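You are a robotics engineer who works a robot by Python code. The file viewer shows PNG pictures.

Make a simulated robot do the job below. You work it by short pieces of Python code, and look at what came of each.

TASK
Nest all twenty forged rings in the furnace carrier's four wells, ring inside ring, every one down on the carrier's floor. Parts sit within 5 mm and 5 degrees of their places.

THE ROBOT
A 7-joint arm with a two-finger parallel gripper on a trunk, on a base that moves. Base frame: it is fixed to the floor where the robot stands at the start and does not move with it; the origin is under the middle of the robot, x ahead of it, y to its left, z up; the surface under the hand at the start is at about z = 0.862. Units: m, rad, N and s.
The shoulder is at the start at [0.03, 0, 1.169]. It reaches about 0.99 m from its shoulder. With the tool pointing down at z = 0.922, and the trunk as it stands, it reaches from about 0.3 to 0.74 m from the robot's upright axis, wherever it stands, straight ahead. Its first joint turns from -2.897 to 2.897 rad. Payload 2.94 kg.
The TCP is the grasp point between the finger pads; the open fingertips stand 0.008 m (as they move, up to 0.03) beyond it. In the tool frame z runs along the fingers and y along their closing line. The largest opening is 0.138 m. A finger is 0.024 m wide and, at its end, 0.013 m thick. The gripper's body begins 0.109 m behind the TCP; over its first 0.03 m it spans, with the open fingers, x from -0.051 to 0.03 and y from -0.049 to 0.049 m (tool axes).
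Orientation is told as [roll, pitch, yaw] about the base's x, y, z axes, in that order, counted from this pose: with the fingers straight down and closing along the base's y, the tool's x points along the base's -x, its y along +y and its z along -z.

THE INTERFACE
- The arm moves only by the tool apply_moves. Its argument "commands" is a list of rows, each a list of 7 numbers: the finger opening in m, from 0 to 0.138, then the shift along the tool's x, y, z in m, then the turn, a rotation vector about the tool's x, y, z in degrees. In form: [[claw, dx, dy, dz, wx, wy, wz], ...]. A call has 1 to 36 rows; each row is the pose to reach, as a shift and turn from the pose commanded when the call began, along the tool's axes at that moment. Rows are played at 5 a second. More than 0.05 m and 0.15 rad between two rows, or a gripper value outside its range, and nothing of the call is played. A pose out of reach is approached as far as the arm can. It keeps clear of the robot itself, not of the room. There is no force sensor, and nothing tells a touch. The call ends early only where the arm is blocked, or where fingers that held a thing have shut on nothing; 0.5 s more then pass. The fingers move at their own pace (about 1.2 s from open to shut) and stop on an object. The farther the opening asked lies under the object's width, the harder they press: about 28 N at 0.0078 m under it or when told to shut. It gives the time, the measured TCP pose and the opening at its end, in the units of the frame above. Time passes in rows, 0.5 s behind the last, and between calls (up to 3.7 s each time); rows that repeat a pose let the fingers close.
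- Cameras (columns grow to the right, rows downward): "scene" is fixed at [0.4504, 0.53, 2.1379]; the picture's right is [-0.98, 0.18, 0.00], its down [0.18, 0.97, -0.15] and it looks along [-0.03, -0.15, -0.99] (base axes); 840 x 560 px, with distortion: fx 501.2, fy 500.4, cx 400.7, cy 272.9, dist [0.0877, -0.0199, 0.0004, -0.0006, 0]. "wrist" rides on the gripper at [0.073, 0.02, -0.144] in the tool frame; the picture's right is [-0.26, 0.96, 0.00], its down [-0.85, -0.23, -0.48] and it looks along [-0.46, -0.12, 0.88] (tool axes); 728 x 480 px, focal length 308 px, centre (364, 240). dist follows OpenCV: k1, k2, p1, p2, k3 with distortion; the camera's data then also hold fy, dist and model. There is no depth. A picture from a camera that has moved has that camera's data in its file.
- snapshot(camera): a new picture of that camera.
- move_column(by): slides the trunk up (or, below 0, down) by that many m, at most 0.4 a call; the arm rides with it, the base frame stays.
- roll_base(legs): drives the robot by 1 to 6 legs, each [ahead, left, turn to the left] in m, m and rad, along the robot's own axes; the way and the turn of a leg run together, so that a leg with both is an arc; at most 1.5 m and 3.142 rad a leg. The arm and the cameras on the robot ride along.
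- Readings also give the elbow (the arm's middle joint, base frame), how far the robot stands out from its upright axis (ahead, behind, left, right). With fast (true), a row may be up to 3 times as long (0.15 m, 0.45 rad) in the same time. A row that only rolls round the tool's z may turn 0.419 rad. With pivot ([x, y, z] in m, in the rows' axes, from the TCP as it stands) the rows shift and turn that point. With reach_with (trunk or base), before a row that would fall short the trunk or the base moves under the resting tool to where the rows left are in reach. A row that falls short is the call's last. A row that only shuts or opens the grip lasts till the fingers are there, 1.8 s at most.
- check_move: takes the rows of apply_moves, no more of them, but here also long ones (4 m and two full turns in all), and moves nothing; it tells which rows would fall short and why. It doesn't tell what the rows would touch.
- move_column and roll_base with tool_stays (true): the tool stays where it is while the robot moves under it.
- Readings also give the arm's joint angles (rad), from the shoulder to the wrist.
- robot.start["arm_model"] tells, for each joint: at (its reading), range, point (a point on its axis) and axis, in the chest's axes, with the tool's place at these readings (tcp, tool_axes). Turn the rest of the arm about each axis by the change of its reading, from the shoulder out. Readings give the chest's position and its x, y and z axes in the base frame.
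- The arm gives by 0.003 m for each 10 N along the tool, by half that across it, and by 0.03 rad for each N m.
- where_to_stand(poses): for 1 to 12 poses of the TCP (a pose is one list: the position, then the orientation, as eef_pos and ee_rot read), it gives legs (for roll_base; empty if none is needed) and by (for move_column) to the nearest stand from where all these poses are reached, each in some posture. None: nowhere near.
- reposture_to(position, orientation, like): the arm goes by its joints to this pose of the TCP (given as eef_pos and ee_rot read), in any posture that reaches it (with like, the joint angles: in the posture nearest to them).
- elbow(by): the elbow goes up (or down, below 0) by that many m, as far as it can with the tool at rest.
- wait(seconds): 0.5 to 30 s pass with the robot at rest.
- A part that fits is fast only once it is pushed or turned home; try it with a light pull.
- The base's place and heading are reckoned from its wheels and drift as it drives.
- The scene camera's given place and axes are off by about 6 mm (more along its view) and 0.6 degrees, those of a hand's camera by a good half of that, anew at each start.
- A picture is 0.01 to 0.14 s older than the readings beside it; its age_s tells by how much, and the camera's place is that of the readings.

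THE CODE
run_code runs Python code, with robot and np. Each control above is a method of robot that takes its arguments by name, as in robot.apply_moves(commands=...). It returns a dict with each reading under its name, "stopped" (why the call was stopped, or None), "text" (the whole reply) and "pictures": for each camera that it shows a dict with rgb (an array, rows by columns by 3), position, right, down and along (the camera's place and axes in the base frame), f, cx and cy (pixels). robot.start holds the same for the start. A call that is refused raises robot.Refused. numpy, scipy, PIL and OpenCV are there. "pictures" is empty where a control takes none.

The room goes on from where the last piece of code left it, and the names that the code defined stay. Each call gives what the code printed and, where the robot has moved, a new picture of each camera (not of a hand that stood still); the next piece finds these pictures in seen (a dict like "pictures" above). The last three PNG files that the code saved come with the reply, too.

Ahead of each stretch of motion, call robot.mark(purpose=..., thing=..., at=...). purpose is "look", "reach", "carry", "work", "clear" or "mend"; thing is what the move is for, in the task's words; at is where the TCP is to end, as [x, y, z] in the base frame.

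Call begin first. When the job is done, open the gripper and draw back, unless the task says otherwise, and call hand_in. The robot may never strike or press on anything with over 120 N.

Request:
begin()

```text
The code runs in /workdir/runs/start0.
time_s: 0.0
eef_pos: [0.4232, 0.2006, 1.1564]
ee_rot: [0.002, 0.0, -0.002]
finger_gap: 0.1382
joint angles: [0.058, 0.22, 0.616, 1.735, -0.134, 1.229, 0.593]
elbow: [0.1364, 0.0128, 1.5144]
trunk travel left (down, up): [-0.389, 0.065]
robot x, y, heading: [-0.0007, 0.0005, 0.003]
stands out: [0.473, 0.283, 0.294, 0.283]
chest position: [-0.0004, 0.0001, 1.1698]
chest axes: [[1.0, 0.0, 0.0], [0.0, 1.0, 0.0], [0.0, 0.0, 1.0]]
at 0 s; pictures: scene, wrist
```

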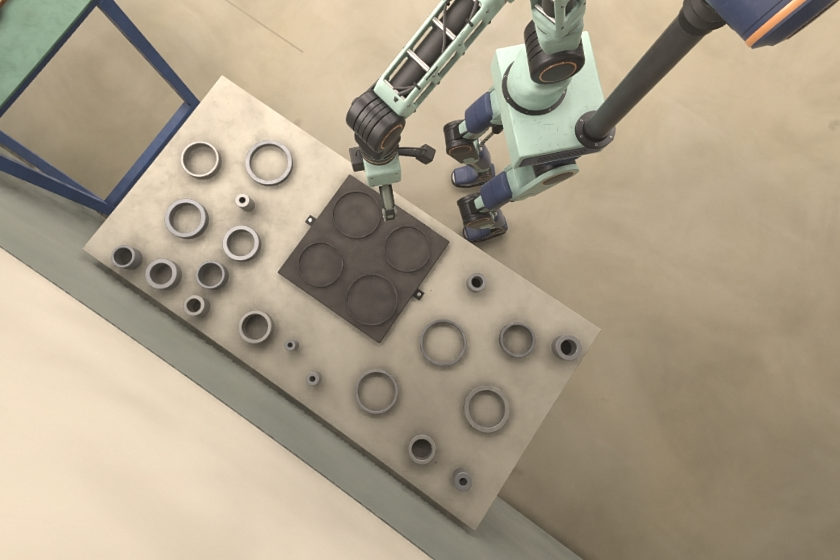

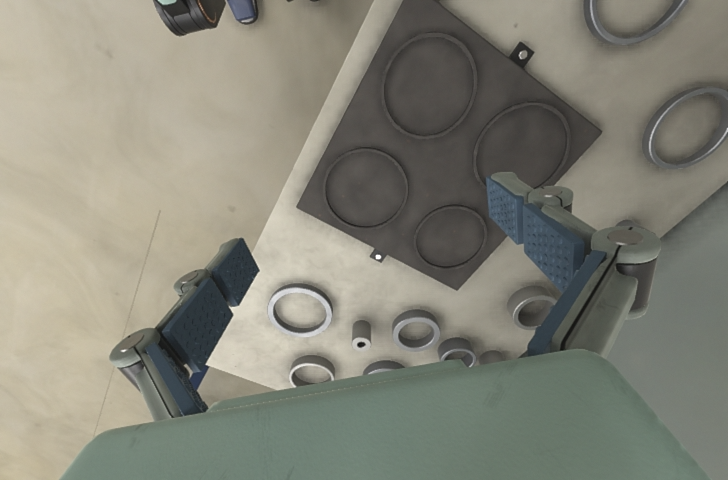

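```python
import numpy as np, cv2, json
from PIL import Image
s=robot.start
for k,v in s.items():
    if k!='pictures': print(k, v)
for c,p in s['pictures'].items():
    print(c,{k:(v if k!='rgb' else v.shape) for k,v in p.items()})
im=s['pictures']['scene']['rgb']
Image.fromarray(im).save('scene0.png')
Image.fromarray(im[110:410,80:370]).resize((1160,1200),Image.BICUBIC).save('a.png')
Image.fromarray(im[240:530,320:620]).resize((1200,1160),Image.BICUBIC).save('b.png')
```

```text
stopped None
text time_s: 0.0
eef_pos: [0.4232, 0.2006, 1.1564]
ee_rot: [0.002, 0.0, -0.002]
finger_gap: 0.1382
joint angles: [0.058, 0.22, 0.616, 1.735, -0.134, 1.229, 0.593]
elbow: [0.1364, 0.0128, 1.5144]
trunk travel left (down, up): [-0.389, 0.065]
robot x, y, heading: [-0.0007, 0.0005, 0.003]
stands out: [0.473, 0.283, 0.294, 0.283]
chest position: [-0.0004, 0.0001, 1.1698]
chest axes: [[1.0, 0.0, 0.0], [0.0, 1.0, 0.0], [0.0, 0.0, 1.0]]
time_s 0.0
eef_pos [0.4232, 0.2006, 1.1564]
ee_rot [0.002, 0.0, -0.002]
finger_gap 0.1382
joint angles [0.058, 0.22, 0.616, 1.735, -0.134, 1.229, 0.593]
elbow [0.1364, 0.0128, 1.5144]
trunk travel left (down, up) [-0.389, 0.065]
robot x, y, heading [-0.0007, 0.0005, 0.003]
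stands out [0.473, 0.283, 0.294, 0.283]
chest position [-0.0004, 0.0001, 1.1698]
chest axes [[1.0, 0.0, 0.0], [0.0, 1.0, 0.0], [0.0, 0.0, 1.0]]
arm_model {'at': [0.0569, 0.22061, 0.61662, 1.73433, -0.13474, 1.22871, 0.59359], 'range': [[-2.86234, 2.86234], [-1.46608, 2.05949], [-2.56563, 2.56563], [0.03491, 2.56563], [-2.86234, 2.86234], [-2.00713, 2.00713], [-3.00197, 3.00197]], 'point': [[0.03, 0.0, -0.14], [0.03, 0.0, 0.0], [0.0536, -0.0013, 0.1054], [0.137, 0.0137, 0.3452], [0.2364, 0.0753, 0.3396], [0.4223, 0.2007, 0.2598], [0.4224, 0.2007, 0.1898]], 'axis': [[0.0, 0.0, -1.0], [0.0569, 0.9984, 0.0], [0.2185, -0.0124, 0.9758], [-0.5169, 0.8467, 0.1265], [0.7811, 0.5269, -0.335], [-0.5592, 0.829, 0.0], [0.0004, 0.0003, -1.0]], 'slides': [False, False, False, False, False, False, False], 'tcp': [0.4225, 0.2008, -0.0122], 'tool_axes': [[-1.0, 0.0002, -0.0004], [0.0002, 1.0, 0.0003], [0.0004, 0.0003, -1.0]]}
scene {'position': array([0.4504, 0.53  , 2.1379]), 'right': array([-0.9831,  0.1829,  0.    ]), 'down': array([ 0.1808,  0.9715, -0.1534]), 'along': array([-0.0281, -0.1508, -0.9882]), 'f': 501.2, 'cx': 400.7, 'cy': 272.9, 'fy': 500.4, 'dist': array([ 0.0877, -0.0199,  0.0004, -0.0006,  0.    ]), 'model': 'radial', 'age_s': 0.026, 'rgb': (560, 840, 3)}
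wrist {'position': array([0.35  , 0.2212, 1.2995]), 'right': array([2.628e-01, 9.648e-01, 4.000e-04]), 'down': array([ 0.8482, -0.2313,  0.4764]), 'along': array([ 0.4598, -0.1249, -0.8792]), 'f': 308.2, 'cx': 364.0, 'cy': 240.0, 'age_s': 0.035, 'rgb': (480, 728, 3)}
at 0 s; pictures: scene0.png, a.png, b.png
```

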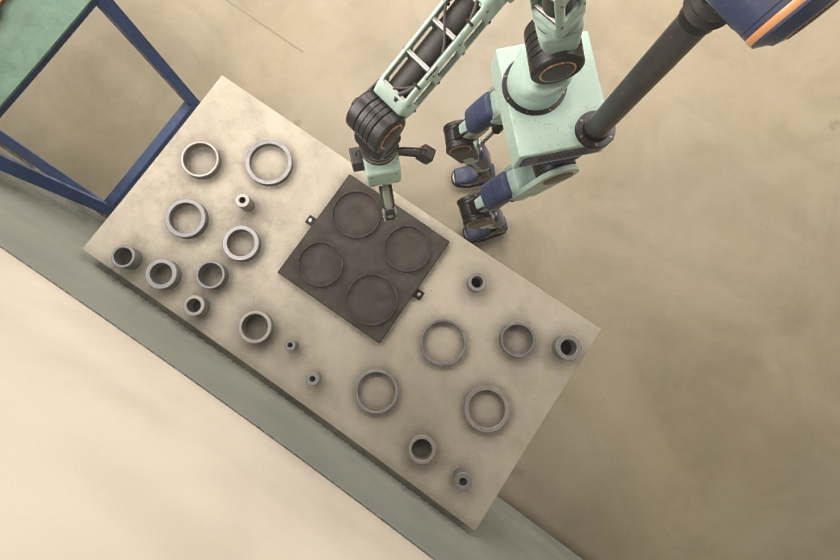

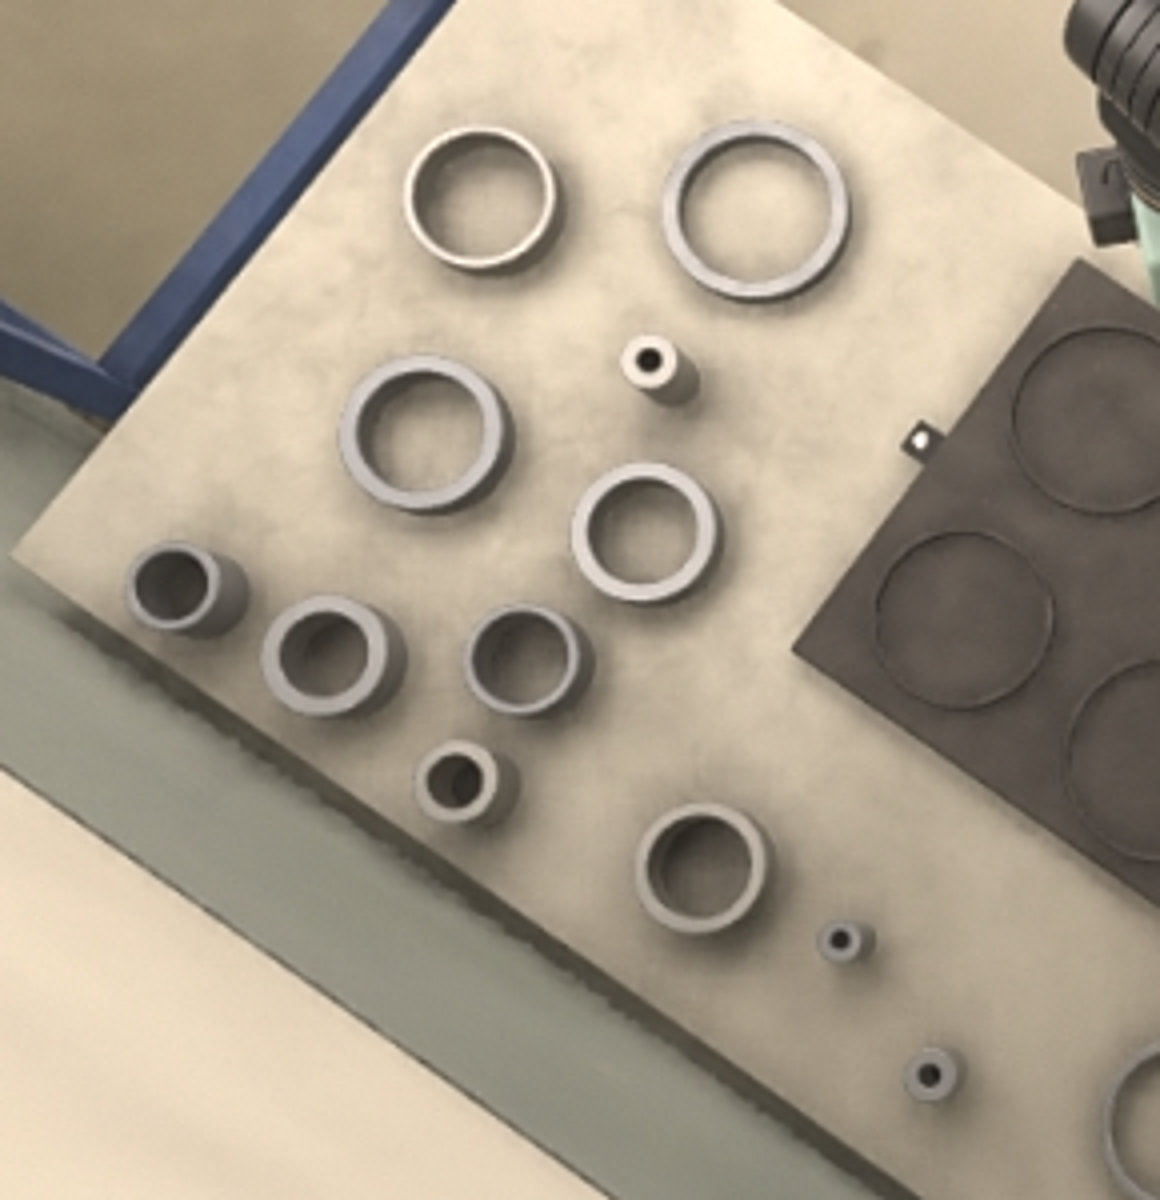

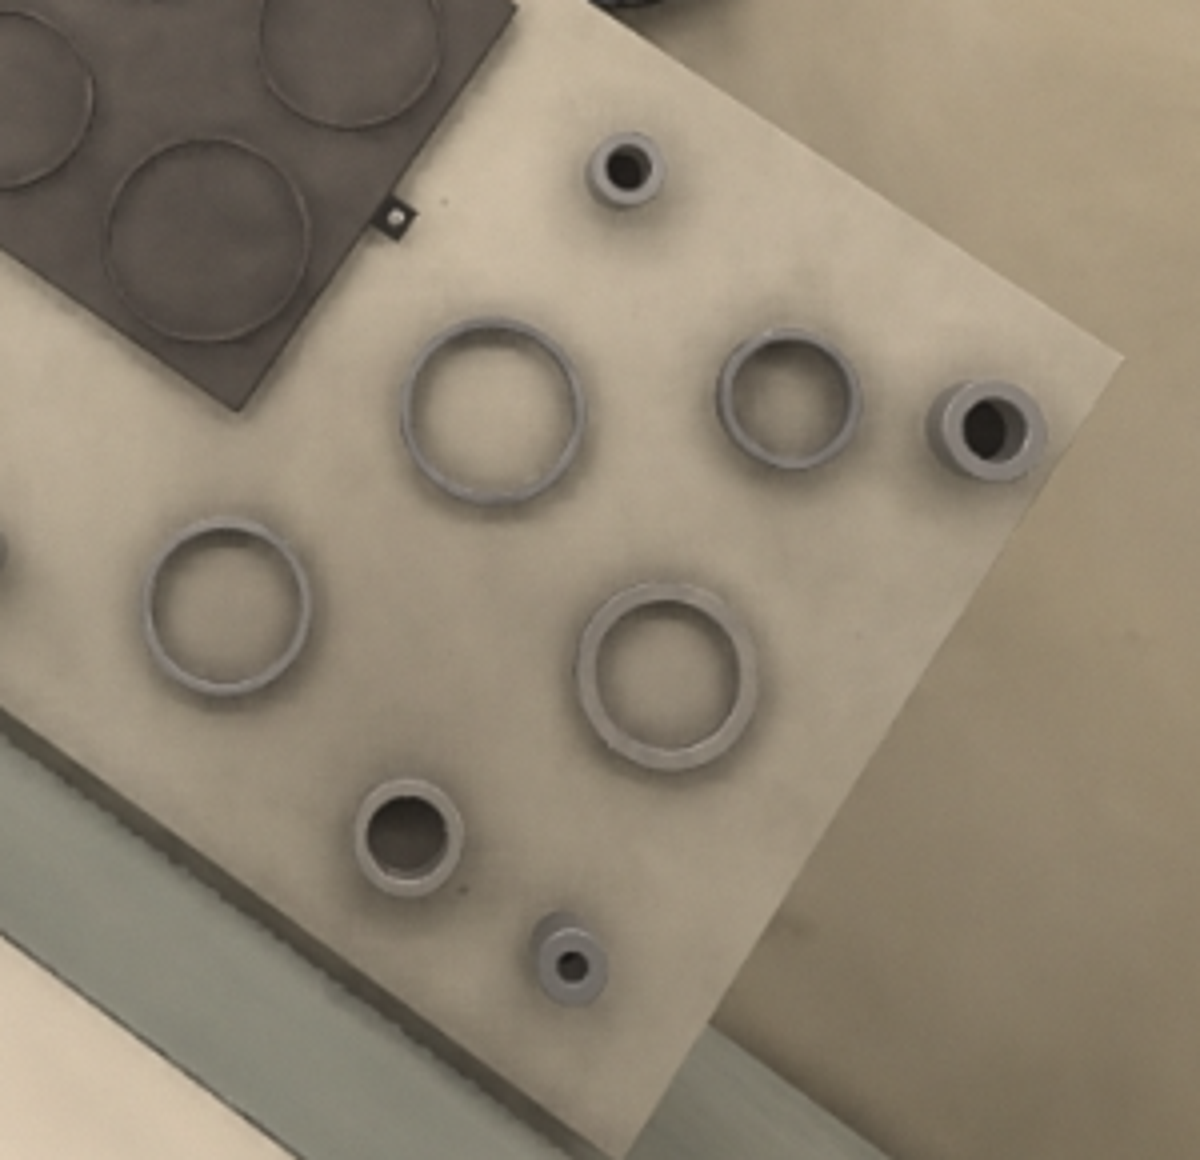

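```python
def camR(p):
    R=np.array([p['right'],p['down'],p['along']],float)
    U,_,Vt=np.linalg.svd(R); return U@Vt
def proj(p,X):
    X=np.atleast_2d(X); Y=(X-p['position'])@camR(p).T
    x=Y[:,0]/Y[:,2]; y=Y[:,1]/Y[:,2]
    if 'dist' in p and p['dist'] is not None:
        k1,k2,p1,p2,k3=p['dist']; r2=x*x+y*y; d=1+k1*r2+k2*r2**2+k3*r2**3
        x,y=x*d+2*p1*x*y+p2*(r2+2*x*x), y*d+p1*(r2+2*y*y)+2*p2*x*y
    return np.c_[p['f']*x+p['cx'],p.get('fy',p['f'])*y+p['cy']]
def ray(p,uv):
    uv=np.atleast_2d(np.array(uv,float))
    K=np.array([[p['f'],0,p['cx']],[0,p.get('fy',p['f']),p['cy']],[0,0,1]])
    d=p.get('dist',None)
    n=cv2.undistortPoints(uv.reshape(-1,1,2),K,d if d is not None else np.zeros(5)).reshape(-1,2)
    return np.c_[n,np.ones(len(n))]@camR(p)
def unproj(p,uv,z):
    d=ray(p,uv); t=(z-p['position'][2])/d[:,2]
    return p['position']+d*t[:,None]
S0=s['pictures']['scene']; W0=s['pictures']['wrist']
px=[(200,160),(268,162),(242,200),(186,218),(241,243),(123,256),(161,274),(210,275),(194,305),(255,327),(290,345),(312,379),(377,391),(443,342),(476,282),(517,339),(568,347),(486,409),(422,449),(463,481)]
P=unproj(S0,px,0.90)
for i,q in enumerate(P): print(i,q.round(3),np.hypot(*q[:2]).round(3))
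print('table',unproj(S0,[(221,75),(83,248),(475,531),(601,329)],0.862).round(3))
print('wells',unproj(S0,[(356,214),(407,249),(321,265),(372,300)],0.87).round(3))
print('carrier',unproj(S0,[(350,175),(449,242),(379,343),(278,272)],0.87).round(3))
print('carrier w',unproj(W0,[(297,207),(601,130),(457,290)],0.87).round(3))
Image.fromarray(W0['rgb']).resize((1456,960),Image.BICUBIC).save('a.png')
sn=[robot.snapshot(camera='scene') for i in range(3)]
print(sn[0].keys())
a=[x['pictures']['scene']['rgb'].astype(float) for x in sn]
print(np.std(a[0]-a[1]),np.std(a[0]-S0['rgb']), [x.get('time_s') for x in sn])
```

```text
0 [ 0.864 -0.039  0.9  ] 0.865
1 [ 0.697 -0.004  0.9  ] 0.697
2 [0.776 0.084 0.9  ] 0.78
3 [0.918 0.106 0.9  ] 0.924
4 [0.794 0.194 0.9  ] 0.817
5 [1.077 0.175 0.9  ] 1.091
6 [0.993 0.236 0.9  ] 1.021
7 [0.879 0.26  0.9  ] 0.916
8 [0.925 0.327 0.9  ] 0.981
9 [0.789 0.407 0.9  ] 0.888
10 [0.712 0.466 0.9  ] 0.851
11 [0.672 0.556 0.9  ] 0.872
12 [0.524 0.613 0.9  ] 0.806
13 [0.345 0.528 0.9  ] 0.631
14 [0.235 0.398 0.9  ] 0.462
15 [0.167 0.553 0.9  ] 0.578
16 [0.051 0.594 0.9  ] 0.596
17 [0.276 0.701 0.9  ] 0.753
18 [0.443 0.762 0.9  ] 0.881
19 [0.363 0.847 0.9  ] 0.922
table [[ 0.789 -0.282  0.862]
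 [ 1.188  0.126  0.862]
 [ 0.355  0.968  0.862]
 [-0.052  0.566  0.862]]
wells [[0.5   0.162 0.87 ]
 [0.387 0.278 0.87 ]
 [0.611 0.279 0.87 ]
 [0.499 0.392 0.87 ]]
carrier [[0.498 0.056 0.87 ]
 [0.277 0.28  0.87 ]
 [0.5   0.501 0.87 ]
 [0.721 0.277 0.87 ]]
carrier w [[0.494 0.078 0.87 ]
 [0.497 0.508 0.87 ]
 [0.712 0.29  0.87 ]]
dict_keys(['stopped', 'text', 'taken', 'pictures'])
1.2509652157538473 1.2528971450293678 [None, None, None]
at 0 s; pictures: a.png
```

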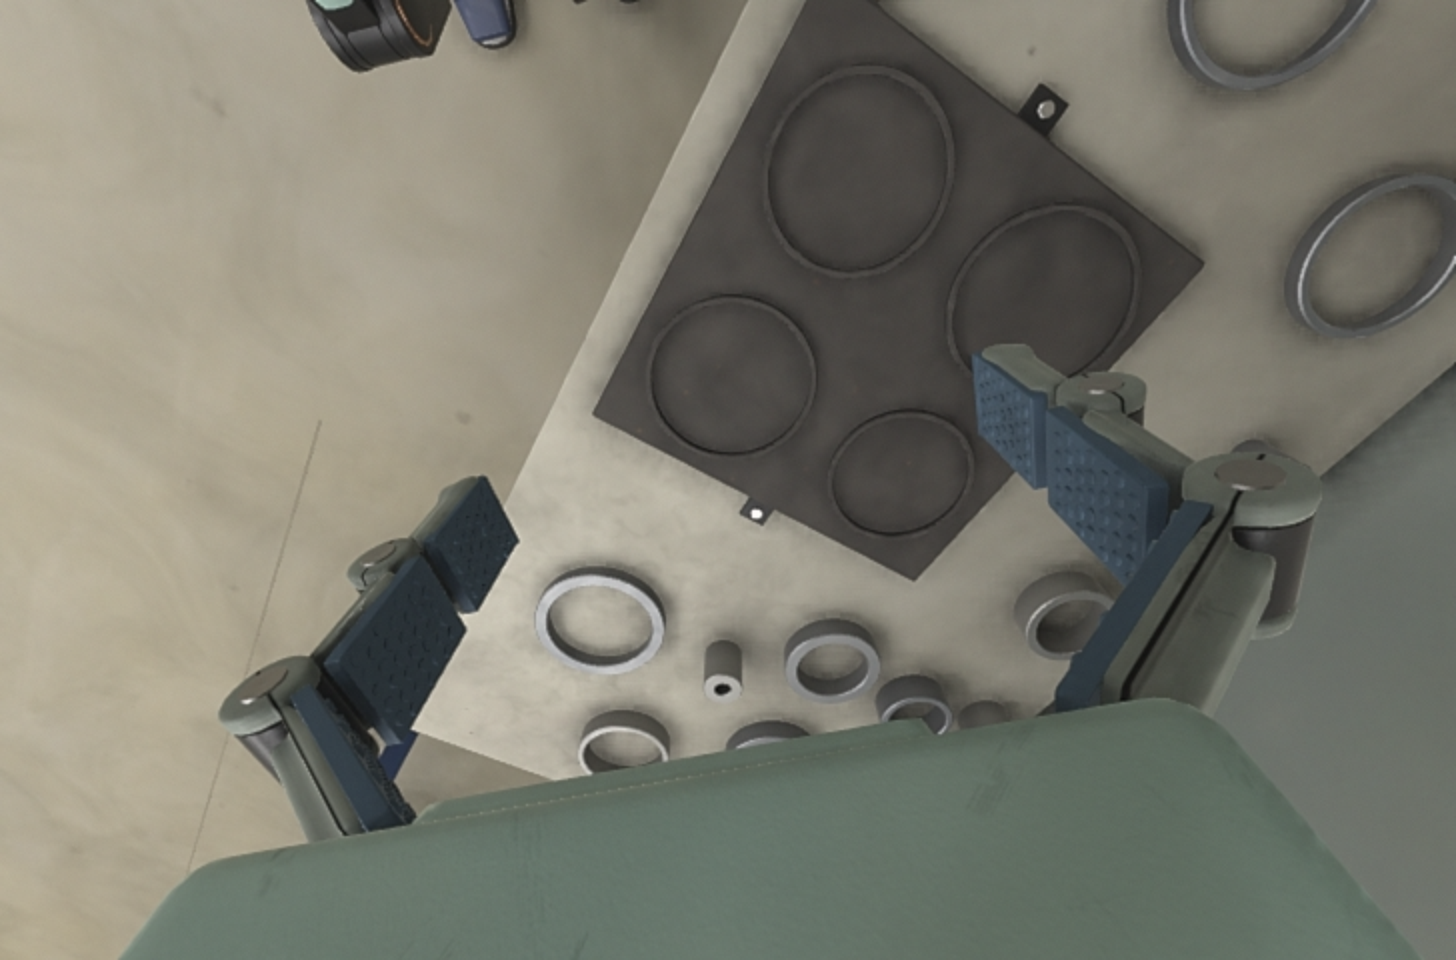

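```python
from scipy.optimize import least_squares
from scipy.ndimage import gaussian_filter, map_coordinates
import time
a=[robot.snapshot(camera='scene')['pictures']['scene']['rgb'].astype(float) for i in range(6)]+a
SA=dict(S0); SA['rgb']=np.mean(a,0)
def ringfit(p,g0,z0,half=None,sig0=0.7,fix_sig=False,ss=3,free=None):
    # g0: x,y,Ro,Ri,h
    th=np.linspace(0,2*np.pi,40)
    pts=np.vstack([np.c_[g0[0]+g0[2]*np.cos(th),g0[1]+g0[2]*np.sin(th),0*th+z] for z in (z0,z0+g0[4])])
    uv=proj(p,pts); m=7
    u0,v0=np.floor(uv.min(0)-m).astype(int); u1,v1=np.ceil(uv.max(0)+m).astype(int)
    img=p['rgb'][v0:v1,u0:u1].astype(float); H,W=img.shape[:2]
    uu,vv=np.meshgrid(u0+(np.arange(W*ss)+.5)/ss-.5,v0+(np.arange(H*ss)+.5)/ss-.5)
    d=ray(p,np.c_[uu.ravel(),vv.ravel()]); d=d/(-d[:,2:3]); C=p['position']
    B=C[:2]+d[:,:2]*(C[2]-z0)
    mpp=(C[2]-z0)/p['f']/ss
    hull=cv2.convexHull((uv-[u0,v0]).astype(np.float32)).reshape(-1,2)
    mk=np.zeros((H,W),np.uint8); cv2.fillConvexPoly(mk,np.round(hull).astype(np.int32),1)
    mk=cv2.dilate(mk,cv2.getStructuringElement(cv2.MORPH_ELLIPSE,(9,9)))>0
    st=lambda x: np.clip(x/mpp/1.2+.5,0,1)
    def model(g):
        x,y,Ro,Ri,h,sig=g
        b=B-[x,y]; t=b-d[:,:2]*h
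        rb=np.hypot(*b.T); rt=np.hypot(*t.T)
        e=b-t; k=np.clip(-(t*e).sum(1)/((e*e).sum(1)+1e-12),0,1); c=t+e*k[:,None]; rm=np.hypot(*c.T)
        ino=st(Ro-rt); ini=st(Ri-rt)
        top=ino-ini; fl=ini*st(Ri-rb); iw=ini-fl; sil=st(Ro-rm); ow=np.clip(sil-ino,0,1); bg=1-sil
        ct,s_=t.T/(rt+1e-9); cb,sb=b.T/(rb+1e-9)
        ao=np.exp(-np.clip(rb-Ro,0,1)/0.012); ai=(rb/Ri)**2
        F=[top,top*ct,top*s_,fl,fl*ai,fl*b[:,0]/Ri,fl*b[:,1]/Ri,iw,iw*ct,iw*s_,ow,ow*ct,ow*s_,bg,bg*cb,bg*sb,bg*ao,bg*ao*cb,bg*ao*sb,bg*ao*(cb*cb-sb*sb),bg*ao*cb*sb]
        F=np.stack(F,1).reshape(H*ss,W*ss,-1).astype(np.float32)
        F=cv2.GaussianBlur(F,(17,17),abs(sig)*ss)
        F=F.reshape(H,ss,W,ss,-1).mean((1,3)).astype(float)
        A=F[mk]; Y=img[mk]; mu=Y.mean(0)*0.7
        co=np.linalg.solve(A.T@A+0.02*np.eye(A.shape[1]),A.T@(Y-mu))
        return F@co+mu
    Wc=np.array([[.33,.33,.33],[1.,0,-1.]]).T
    def res(q):
        g=np.r_[q[:5]/1000,q[5]]
        return np.r_[((model(g)-img)[mk]@Wc).ravel(),(q[5]-sig0)*(3000 if fix_sig else 10),(q[4]-g0[4]*1000)*0.3]
    def jac(q):
        r=res(q); return np.stack([(res(q+e*dd)-r)/dd for e,dd in zip(np.eye(6),[.05,.05,.05,.05,.3,.02])],1)
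    r=least_squares(res,np.r_[np.array(g0)*1000,sig0],jac=jac,max_nfev=25,x_scale=[1,1,1,1,4,.2])
    g=np.r_[r.x[:5]/1000,r.x[5]]
    return g,np.sqrt(np.mean(r.fun**2)),img,model(g)
# initial: top centre px(4x crops), OD,ID in 4x px, h
ini=[('a',481,198,153,132,.035),('a',756,209,184,148,.02),('a',648,361,54,26,.06),('a',423,433,162,124,.028),('a',645,532,143,110,.035),
('a',173,587,92,70,.06),('a',325,656,122,86,.045),('a',523,661,112,90,.045),('a',456,782,82,54,.055),('a',702,868,130,102,.045),('a',841,941,44,20,.06),('a',930,1075,52,22,.06),
('b',227,608,172,148,.025),('b',493,412,184,160,.02),('b',626,169,74,46,.055),('b',790,398,142,120,.035),('b',994,430,102,66,.05),('b',668,677,184,146,.02),('b',408,839,112,82,.045),('b',572,967,70,32,.06)]
G=[];tiles=[]
t0=time.time()
for i,(c,u,v,od,id_,h) in enumerate(ini):
    o=(80,110) if c=='a' else (320,240)
    uv=np.array([(u+.5)/4-.5+o[0],(v+.5)/4-.5+o[1]])
    X=unproj(SA,uv,0.862+h)[0]; sc=np.linalg.norm(unproj(SA,uv+[.7,.7],0.862+h)[0]-X)/4
    g,e,im_,mo=ringfit(SA,[X[0],X[1],od*sc/2,id_*sc/2,h],0.862,sig0=0.5)
    G.append(g); print(i,(g[:2]).round(4),'OD %.1f ID %.1f h %.1f sig %.2f err %.1f'%(g[2]*2e3,g[3]*2e3,g[4]*1e3,g[5],e))
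    tiles.append(np.hstack([cv2.resize(np.clip(x,0,255).astype(np.uint8),(180,180),interpolation=cv2.INTER_CUBIC) for x in (im_,mo)]))
print(time.time()-t0)
Image.fromarray(np.vstack([np.hstack(tiles[i*4:i*4+4]) for i in range(5)])).save('a.png')
```

```text
0 [ 0.8643 -0.0423] OD 88.6 ID 87.6 h 39.4 sig 0.70 err 6.2
1 [ 0.7006 -0.0153] OD 119.8 ID 99.9 h 14.5 sig 0.36 err 5.5
2 [0.7735 0.0863] OD 34.5 ID 16.0 h 47.4 sig 0.38 err 3.9
3 [0.9261 0.0983] OD 99.5 ID 79.3 h 22.5 sig 0.36 err 4.3
4 [0.8004 0.1864] OD 89.8 ID 69.7 h 19.4 sig 0.32 err 4.9
5 [1.0814 0.1724] OD 55.2 ID 43.7 h 31.0 sig 0.40 err 5.6
6 [0.9983 0.2316] OD 74.8 ID 53.7 h 28.5 sig 0.35 err 4.3
7 [0.8785 0.2583] OD 63.8 ID 62.2 h 37.9 sig 0.73 err 4.5
8 [0.9262 0.3264] OD 49.8 ID 33.4 h 39.5 sig 0.41 err 4.1
9 [0.7922 0.4046] OD 79.5 ID 63.7 h 30.3 sig 0.40 err 3.2
10 [0.7109 0.4657] OD 24.6 ID 11.7 h 47.2 sig 0.38 err 3.0
11 [0.67   0.5543] OD 30.3 ID 13.7 h 48.9 sig 0.29 err 2.6
12 [0.5281 0.6145] OD 104.5 ID 94.5 h 11.7 sig 0.40 err 3.8
13 [0.3463 0.5299] OD 103.9 ID 85.8 h 60.7 sig 1.20 err 3.6
14 [0.233  0.3966] OD 44.7 ID 28.6 h 36.4 sig 0.31 err 2.6
15 [0.1619 0.5538] OD 85.0 ID 73.1 h 21.4 sig 0.47 err 3.1
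16 [0.05   0.5936] OD 60.6 ID 38.1 h 36.8 sig 0.34 err 3.1
17 [0.2694 0.7036] OD 111.0 ID 88.0 h 2.3 sig 0.32 err 3.1
18 [0.4439 0.7679] OD 65.0 ID 49.6 h 8.8 sig 0.40 err 2.8
19 [0.3639 0.8457] OD 41.0 ID 17.4 h 44.2 sig 0.23 err 3.2
12.797572135925293
at 0 s; pictures: a.png
```

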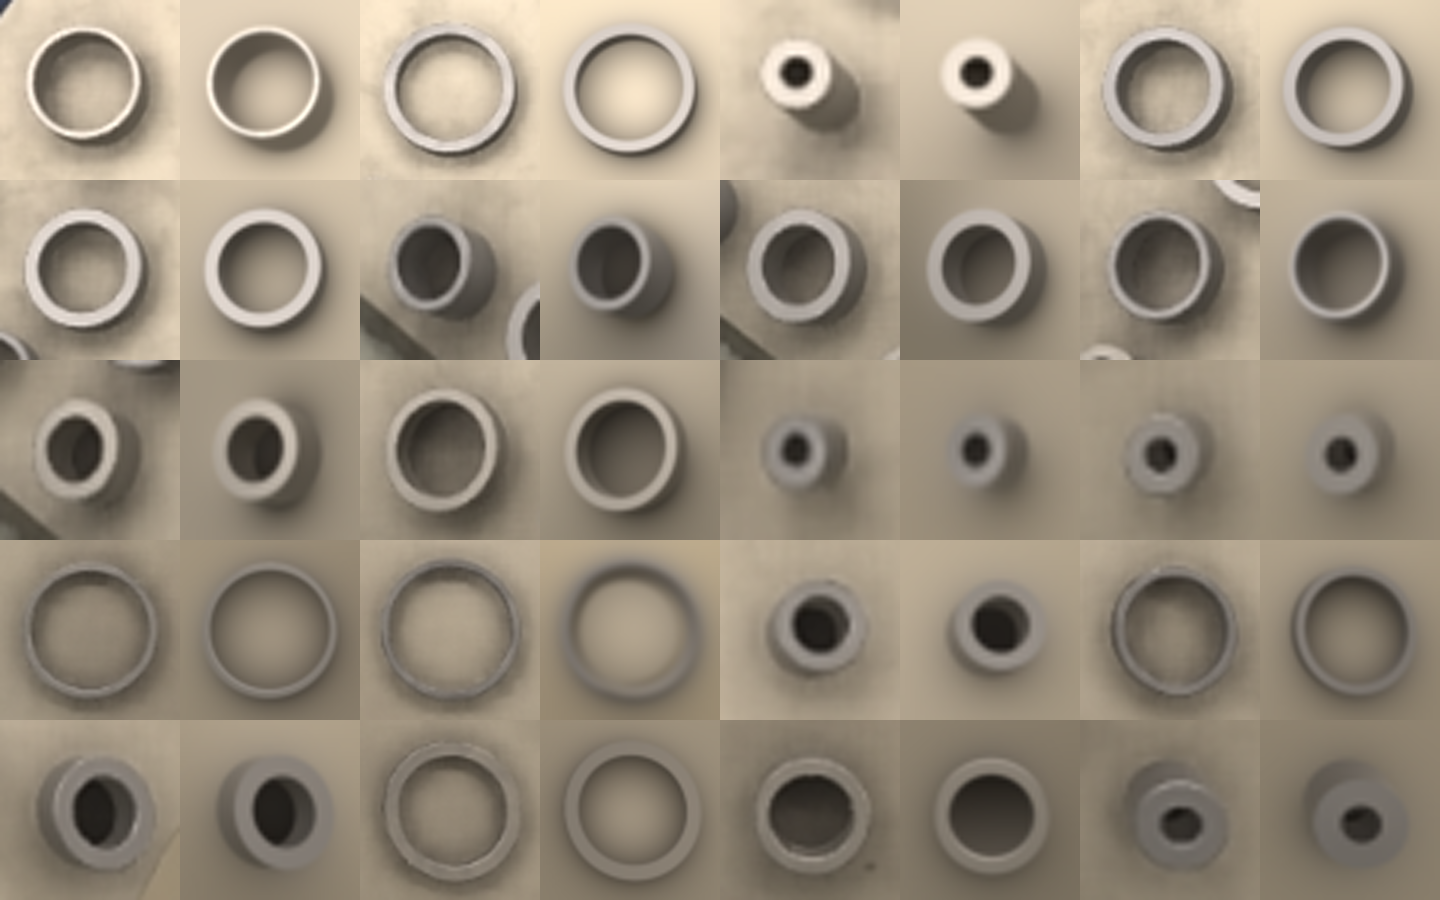

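```python
OD=[95,120,35,100,90,55,75,70,50,80,25,30,105,115,45,85,60,110,65,40]
lev=lambda od:(120-od)//20
G2={}
for i,(c,u,v,od,id_,h) in enumerate(ini):
    h=0.015+0.008*lev(OD[i])
    o=(80,110) if c=='a' else (320,240)
    uv=np.array([(u+.5)/4-.5+o[0],(v+.5)/4-.5+o[1]])
    X=unproj(SA,uv,0.862+h)[0]
    g,e,im_,mo=ringfit(SA,[X[0],X[1],OD[i]/2e3,OD[i]/2e3*id_/od,h],0.862,sig0=0.33,fix_sig=True)
    G2[OD[i]]=g
for od in sorted(G2,reverse=True):
    g=G2[od]; print(od,(g[:2]).round(4),'OD %.1f ID %.1f h %.1f'%(g[2]*2e3,g[3]*2e3,g[4]*1e3))
for name,ods in [('55',[55]),('40',[40]),('30',[30]),('R',[75,50,55]),('L',[30,40,65,25]),('M',[120,95,80,60,100,110,70,105])]:
    poses=[[G2[o][0],G2[o][1]+0.012,0.92,0,0,0.785] for o in ods]
    r=robot.where_to_stand(poses=poses); print(name,r['text'])
Image.fromarray(SA['rgb'].astype(np.uint8)[0:290,340:660]).resize((1280,1160),Image.BICUBIC).save('a.png')
for z in (0.8,0.9,1.0): print(z,unproj(SA,[(497,48),(588,32),(510,167),(612,140)],z).round(3).tolist())
for z in (0.3,0.4,0.5): print(z,unproj(SA,[(445,130),(460,205)],z).round(3).tolist())
print(unproj(SA,[(452,178),(465,235),(505,225)],0.03).round(3).tolist())
```

```text
120 [ 0.7006 -0.0152] OD 119.8 ID 99.9 h 14.8
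115 [0.344  0.5274] OD 113.7 ID 102.3 h 20.7
110 [0.2692 0.7045] OD 109.9 ID 89.1 h 1.6
105 [0.5281 0.6145] OD 104.5 ID 94.4 h 12.1
100 [0.926  0.0984] OD 99.5 ID 79.3 h 22.9
95 [ 0.8705 -0.051 ] OD 95.1 ID 84.6 h 21.4
90 [0.7996 0.1873] OD 89.6 ID 69.5 h 22.6
85 [0.1626 0.5537] OD 84.5 ID 72.9 h 24.9
80 [0.7922 0.4046] OD 79.6 ID 63.7 h 30.3
75 [0.9982 0.2316] OD 74.8 ID 53.7 h 28.7
70 [0.8809 0.2565] OD 69.1 ID 58.9 h 32.1
65 [0.4439 0.7637] OD 65.1 ID 47.4 h 25.4
60 [0.0499 0.5936] OD 60.6 ID 38.1 h 36.7
55 [1.0779 0.1744] OD 55.1 ID 43.3 h 37.9
50 [0.9261 0.3265] OD 49.9 ID 33.4 h 39.9
45 [0.2331 0.3967] OD 44.7 ID 28.5 h 36.9
40 [0.3638 0.846 ] OD 41.4 ID 17.3 h 43.2
35 [0.7733 0.0866] OD 34.5 ID 16.0 h 48.2
30 [0.6698 0.5543] OD 30.3 ID 13.6 h 49.7
25 [0.7108 0.4657] OD 24.7 ID 11.7 h 47.5
55 legs: [[0.6, 0.075, 0.0], [0.0, 0.0, 1.571]]
by: -0.3
40 legs: [[-0.225, 0.825, 0.0]]
by: 0.0
30 legs: [[0.3, 0.225, 0.0], [0.0, 0.0, 0.524]]
by: -0.3
R legs: [[0.6, 0.075, 0.0], [0.0, 0.0, 1.571]]
by: -0.3
L legs: [[0.3, 0.3, 0.0], [0.0, 0.0, 1.047]]
by: -0.3
M legs: [[0.375, 0.15, 0.0], [0.0, 0.0, 0.524]]
by: -0.3
0.8 [[0.024, -0.262, 0.8], [-0.237, -0.258, 0.8], [0.06, 0.089, 0.8], [-0.23, 0.067, 0.8]]
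0.9 [[0.056, -0.203, 0.9], [-0.185, -0.199, 0.9], [0.089, 0.122, 0.9], [-0.179, 0.101, 0.9]]
1.0 [[0.088, -0.144, 1.0], [-0.134, -0.14, 1.0], [0.118, 0.155, 1.0], [-0.128, 0.136, 1.0]]
0.3 [[0.128, -0.268, 0.3], [0.13, 0.035, 0.3]]
0.4 [[0.146, -0.225, 0.4], [0.148, 0.062, 0.4]]
0.5 [[0.163, -0.181, 0.5], [0.165, 0.089, 0.5]]
[[0.093, -0.164, 0.03], [0.088, 0.097, 0.03], [-0.089, 0.085, 0.03]]
at 0 s; pictures: scene, wrist, a.png
```

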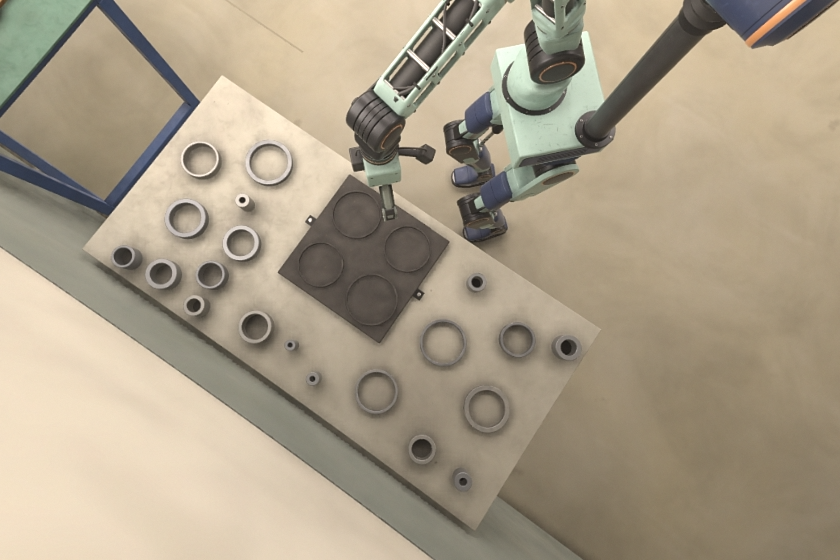

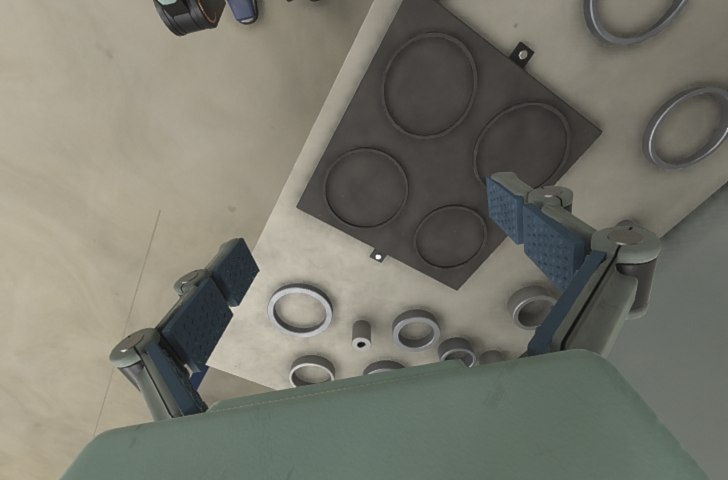

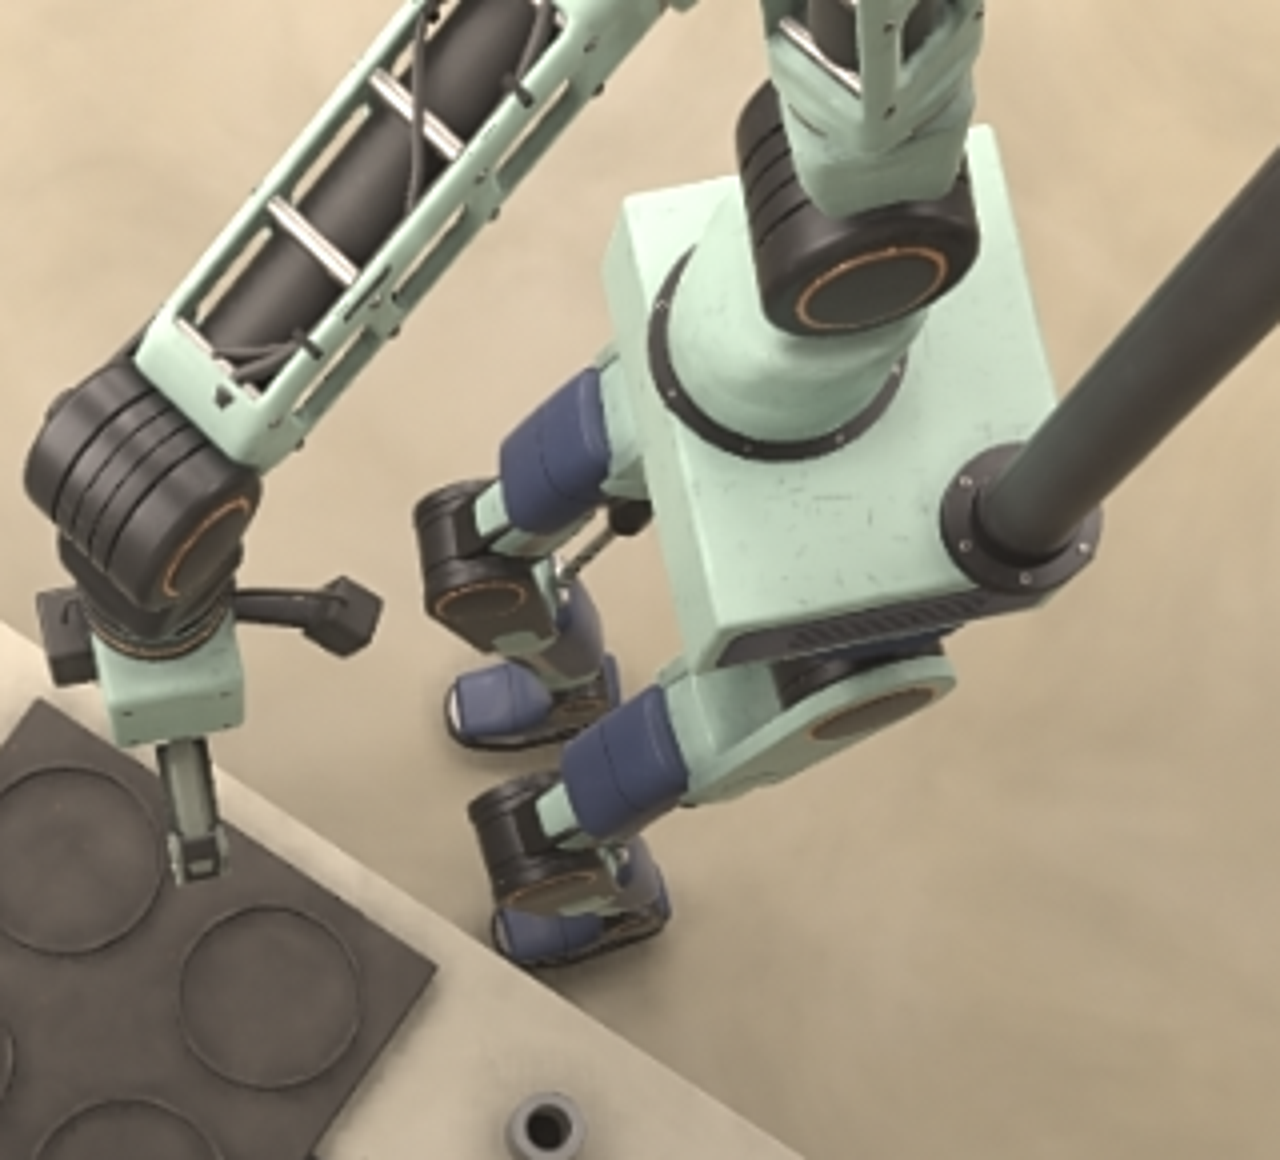

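```python
from scipy.spatial.transform import Rotation as Rot
def ortho(p,c,half,z,res):
    n=int(2*half/res); xs=c[0]+half-(np.arange(n)+.5)*res; ys=c[1]+half-(np.arange(n)+.5)*res
    XX,YY=np.meshgrid(xs,ys,indexing='ij')
    uv=proj(p,np.c_[XX.ravel(),YY.ravel(),np.full(n*n,z)]).reshape(n,n,2).astype(np.float32)
    return cv2.remap(p['rgb'].astype(np.float32),uv[...,0],uv[...,1],cv2.INTER_CUBIC)
def avgshot(cam,n=4):
    L=[robot.snapshot(camera=cam)['pictures'][cam] for i in range(n)]
    p=dict(L[-1]); p['rgb']=np.mean([x['rgb'] for x in L],0); p['all']=[(x['position'],x['along']) for x in L]; return p
WA=avgshot('wrist',6); print(WA['all'])
o=np.hstack([ortho(p,(0.5,0.285),0.2,0.872,0.0005) for p in (WA,SA)])
Image.fromarray(np.clip((o-40)*3.5,0,255).astype(np.uint8)).save('a.png')
print('edge w',[(q[0]+q[1])/2**.5 for q in unproj(WA,[(373,0),(253,250),(206,366)],0.862)])
RD=np.diag([-1.,1,-1])
def toolR(rpy): return Rot.from_euler('xyz',rpy).as_matrix()@RD
R0=toolR(s['ee_rot']); p0=np.array(s['eef_pos'])
for t in [(0.24,0,0.9),(0.26,0,0.9),(0.28,0,0.9),(0.30,0,0.9),(0.26,0.08,0.9),(0.28,0.08,0.89),(0.28,0.08,1.0),(0.72,0,0.93),(0.73,0,0.93),(0.74,0,0.93),(0.72,0,1.0),(0.73,0,1.0)]:
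    r=robot.check_move(commands=[[0.138,*(R0.T@(np.array(t)-p0)),0,0,0]]); print(t,r['text'][:300])
w=WA['rgb']
Image.fromarray(np.hstack([cv2.resize(np.clip(w[y:y+110,x:x+110]*1.5,0,255).astype(np.uint8),None,fx=7,fy=7,interpolation=cv2.INTER_CUBIC) for x,y in [(170,220),(470,160)]])).save('b.png')
```

```text
[(array([0.35  , 0.2212, 1.2995]), array([ 0.4598, -0.1249, -0.8792])), (array([0.35  , 0.2212, 1.2995]), array([ 0.4598, -0.1249, -0.8792])), (array([0.35  , 0.2212, 1.2995]), array([ 0.4598, -0.1249, -0.8792])), (array([0.35  , 0.2212, 1.2995]), array([ 0.4598, -0.1249, -0.8792])), (array([0.35  , 0.2212, 1.2995]), array([ 0.4598, -0.1249, -0.8792])), (array([0.35  , 0.2212, 1.2995]), array([ 0.4598, -0.1249, -0.8792]))]
edge w [np.float64(0.37675735841015456), np.float64(0.3726587443922198), np.float64(0.38480893020761975)]
(0.24, 0, 0.9) would fall short: row 1 (row 1: joint 4 at its end (1 is at the shoulder); short by 0.091 m and 0.0 rad; the last pose is in reach with the trunk moved by -0.2 m; with reach_with the robot looks for a place from which the rows are in reach)
(0.26, 0, 0.9) would fall short: row 1 (row 1: joint 4 at its end (1 is at the shoulder); short by 0.067 m and 0.0 rad; the last pose is in reach with the trunk moved by -0.15 m; with reach_with the robot looks for a place from which the rows are in reach)
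(0.28, 0, 0.9) would fall short: row 1 (row 1: joint 4 at its end (1 is at the shoulder); short by 0.033 m and 0.0 rad; the last pose is in reach with the trunk moved by -0.1 m; with reach_with the robot looks for a place from which the rows are in reach)
(0.3, 0, 0.9) every row is in reach
(0.26, 0.08, 0.9) would fall short: row 1 (row 1: joint 4 at its end (1 is at the shoulder); short by 0.037 m and 0.0 rad; the last pose is in reach with the trunk moved by -0.15 m; with reach_with the robot looks for a place from which the rows are in reach)
(0.28, 0.08, 0.89) would fall short: row 1 (row 1: joint 4 at its end (1 is at the shoulder); short by 0.01 m and 0.0 rad; the last pose is in reach with the trunk moved by 0.05 m; with reach_with the robot looks for a place from which the rows are in reach)
(0.28, 0.08, 1.0) every row is in reach
(0.72, 0, 0.93) every row is in reach
(0.73, 0, 0.93) every row is in reach
(0.74, 0, 0.93) every row is in reach
(0.72, 0, 1.0) every row is in reach
(0.73, 0, 1.0) every row is in reach
at 0 s; pictures: scene, wrist, a.png, b.png
```

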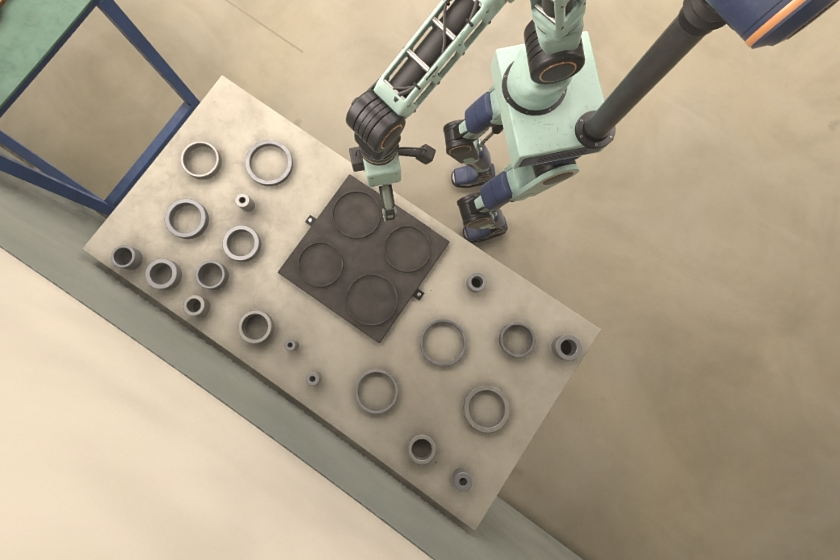

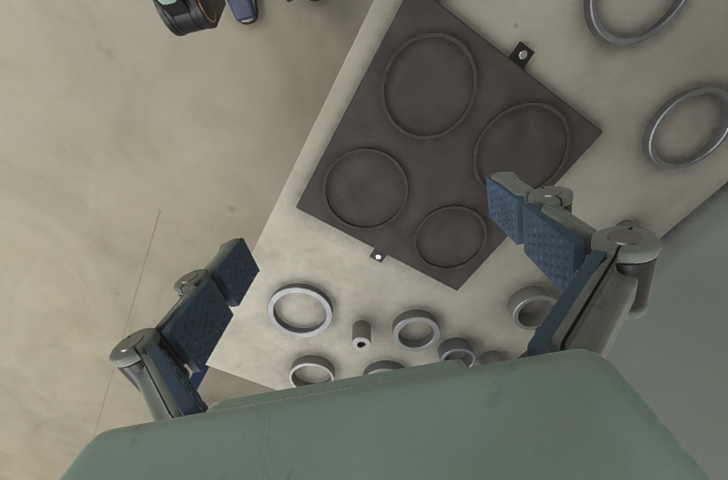

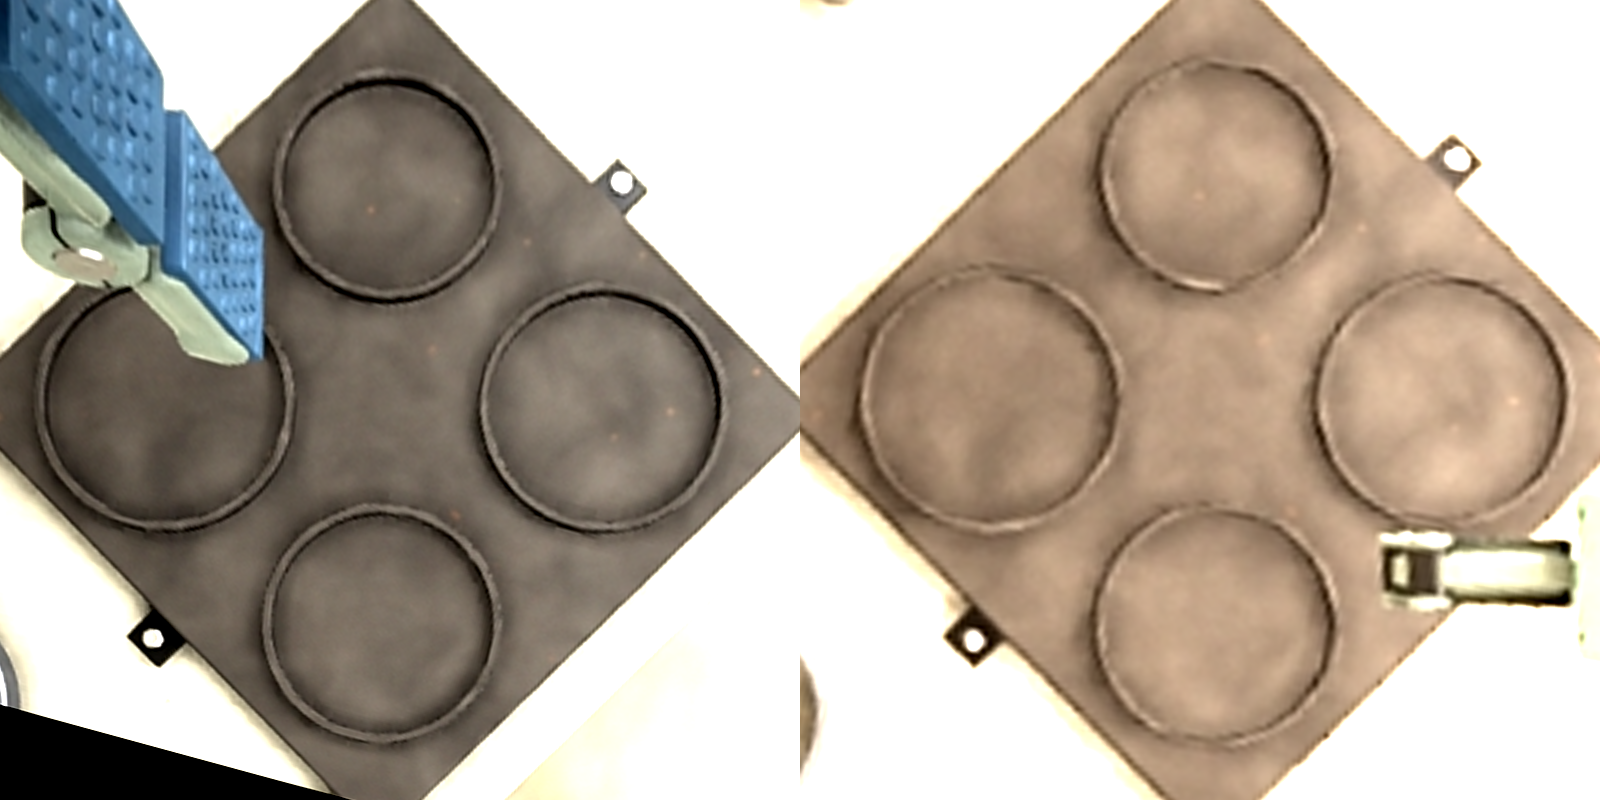

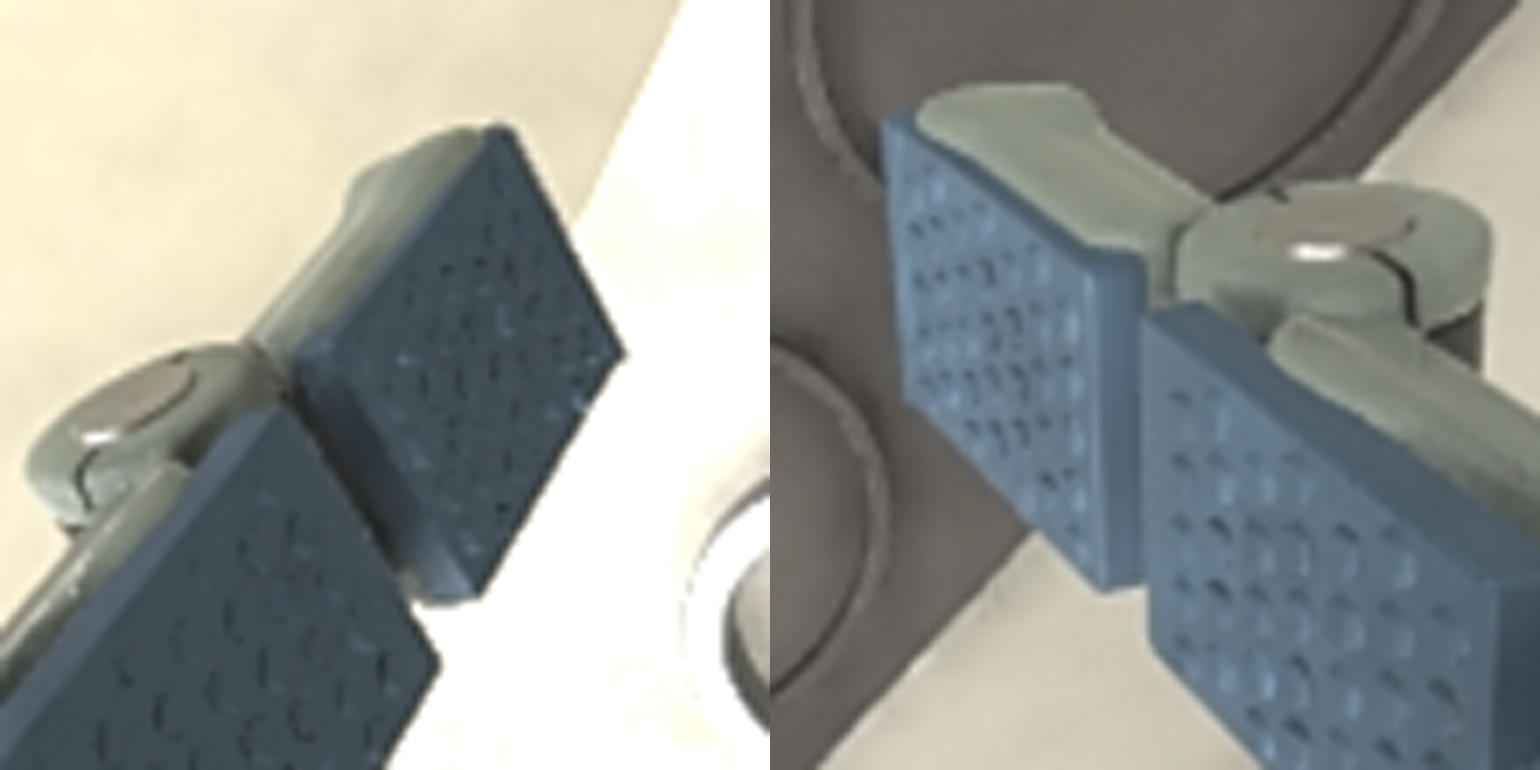

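```python
tc0=R0.T@(W0['position']-p0); Rc0=camR(W0)@R0
print(tc0,Rc0)
WT=dict(position=tc0,right=Rc0[0],down=Rc0[1],along=Rc0[2],f=W0['f'],cx=363.5,cy=239.5)
obs=np.array([(510/7+170,125/7+220),(626/7+170,353/7+220),(112/7+470,120/7+160),(135/7+470,400/7+160),(478/7+170,597/7+220),(328/7+470,590/7+160)])-.5
X=np.array([(.012,-.069,.008),(-.012,-.069,.008),(.012,.069,.008),(-.012,.069,.008)])
print(obs,proj(WT,X))
d=ray(WT,obs)
for k,y in enumerate([-.069,-.069,.069,.069,-.069,.069]): print(tc0+d[k]*(y-tc0[1])/d[k,1])
# ring fits in the wrist picture
WA['cx']=363.5; WA['cy']=239.5
tiles=[]
for od,uv in [(120,(299.5,311)),(35,(361,344)),(90,(415.5,334))]:
    h=0.015+0.008*lev(od)
    for z0 in (0.848,):
        X=unproj(WA,uv,z0+h)[0]
        g,e,im_,mo=ringfit(WA,[X[0],X[1],od/2e3,G2[od][3],h],z0,sig0=0.5)
        print(od,z0,(g[:2]).round(4),'OD %.1f ID %.1f h %.1f sig %.2f err %.1f'%(g[2]*2e3,g[3]*2e3,g[4]*1e3,g[5],e))
    tiles.append(np.vstack([cv2.resize(np.clip(x,0,255).astype(np.uint8),(400,400),interpolation=cv2.INTER_CUBIC) for x in (im_,mo)]))
Image.fromarray(np.hstack(tiles)).save('a.png')
```

```text
[ 0.07324105  0.02073972 -0.14305881] [[-0.26091284  0.96536116  0.00152493]
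 [-0.84870191 -0.22862945 -0.47690003]
 [-0.46003212 -0.12572355  0.87895622]]
[[242.35714286 237.35714286]
 [258.92857143 269.92857143]
 [485.5        176.64285714]
 [488.78571429 216.64285714]
 [237.78571429 304.78571429]
 [516.35714286 243.78571429]] [[237.4810708  240.30990107]
 [255.60331926 274.51480685]
 [488.46297149 177.61647782]
 [491.77921856 219.56988762]]
[ 0.01058963 -0.069       0.01405699]
[-0.01262439 -0.069       0.01372799]
[0.01109686 0.069      0.01250382]
[-0.01236268  0.069       0.01260502]
[-0.0110413  -0.069      -0.02023261]
[-0.00968886  0.069      -0.02263309]
120 0.848 [0.6936 0.0062] OD 108.2 ID 105.8 h 17.2 sig 2.30 err 7.6
35 0.848 [0.7721 0.1012] OD 35.6 ID 14.7 h 45.3 sig 0.45 err 4.6
90 0.848 [0.8006 0.2015] OD 90.3 ID 67.6 h 20.3 sig 0.38 err 4.6
at 0 s; pictures: a.png
```

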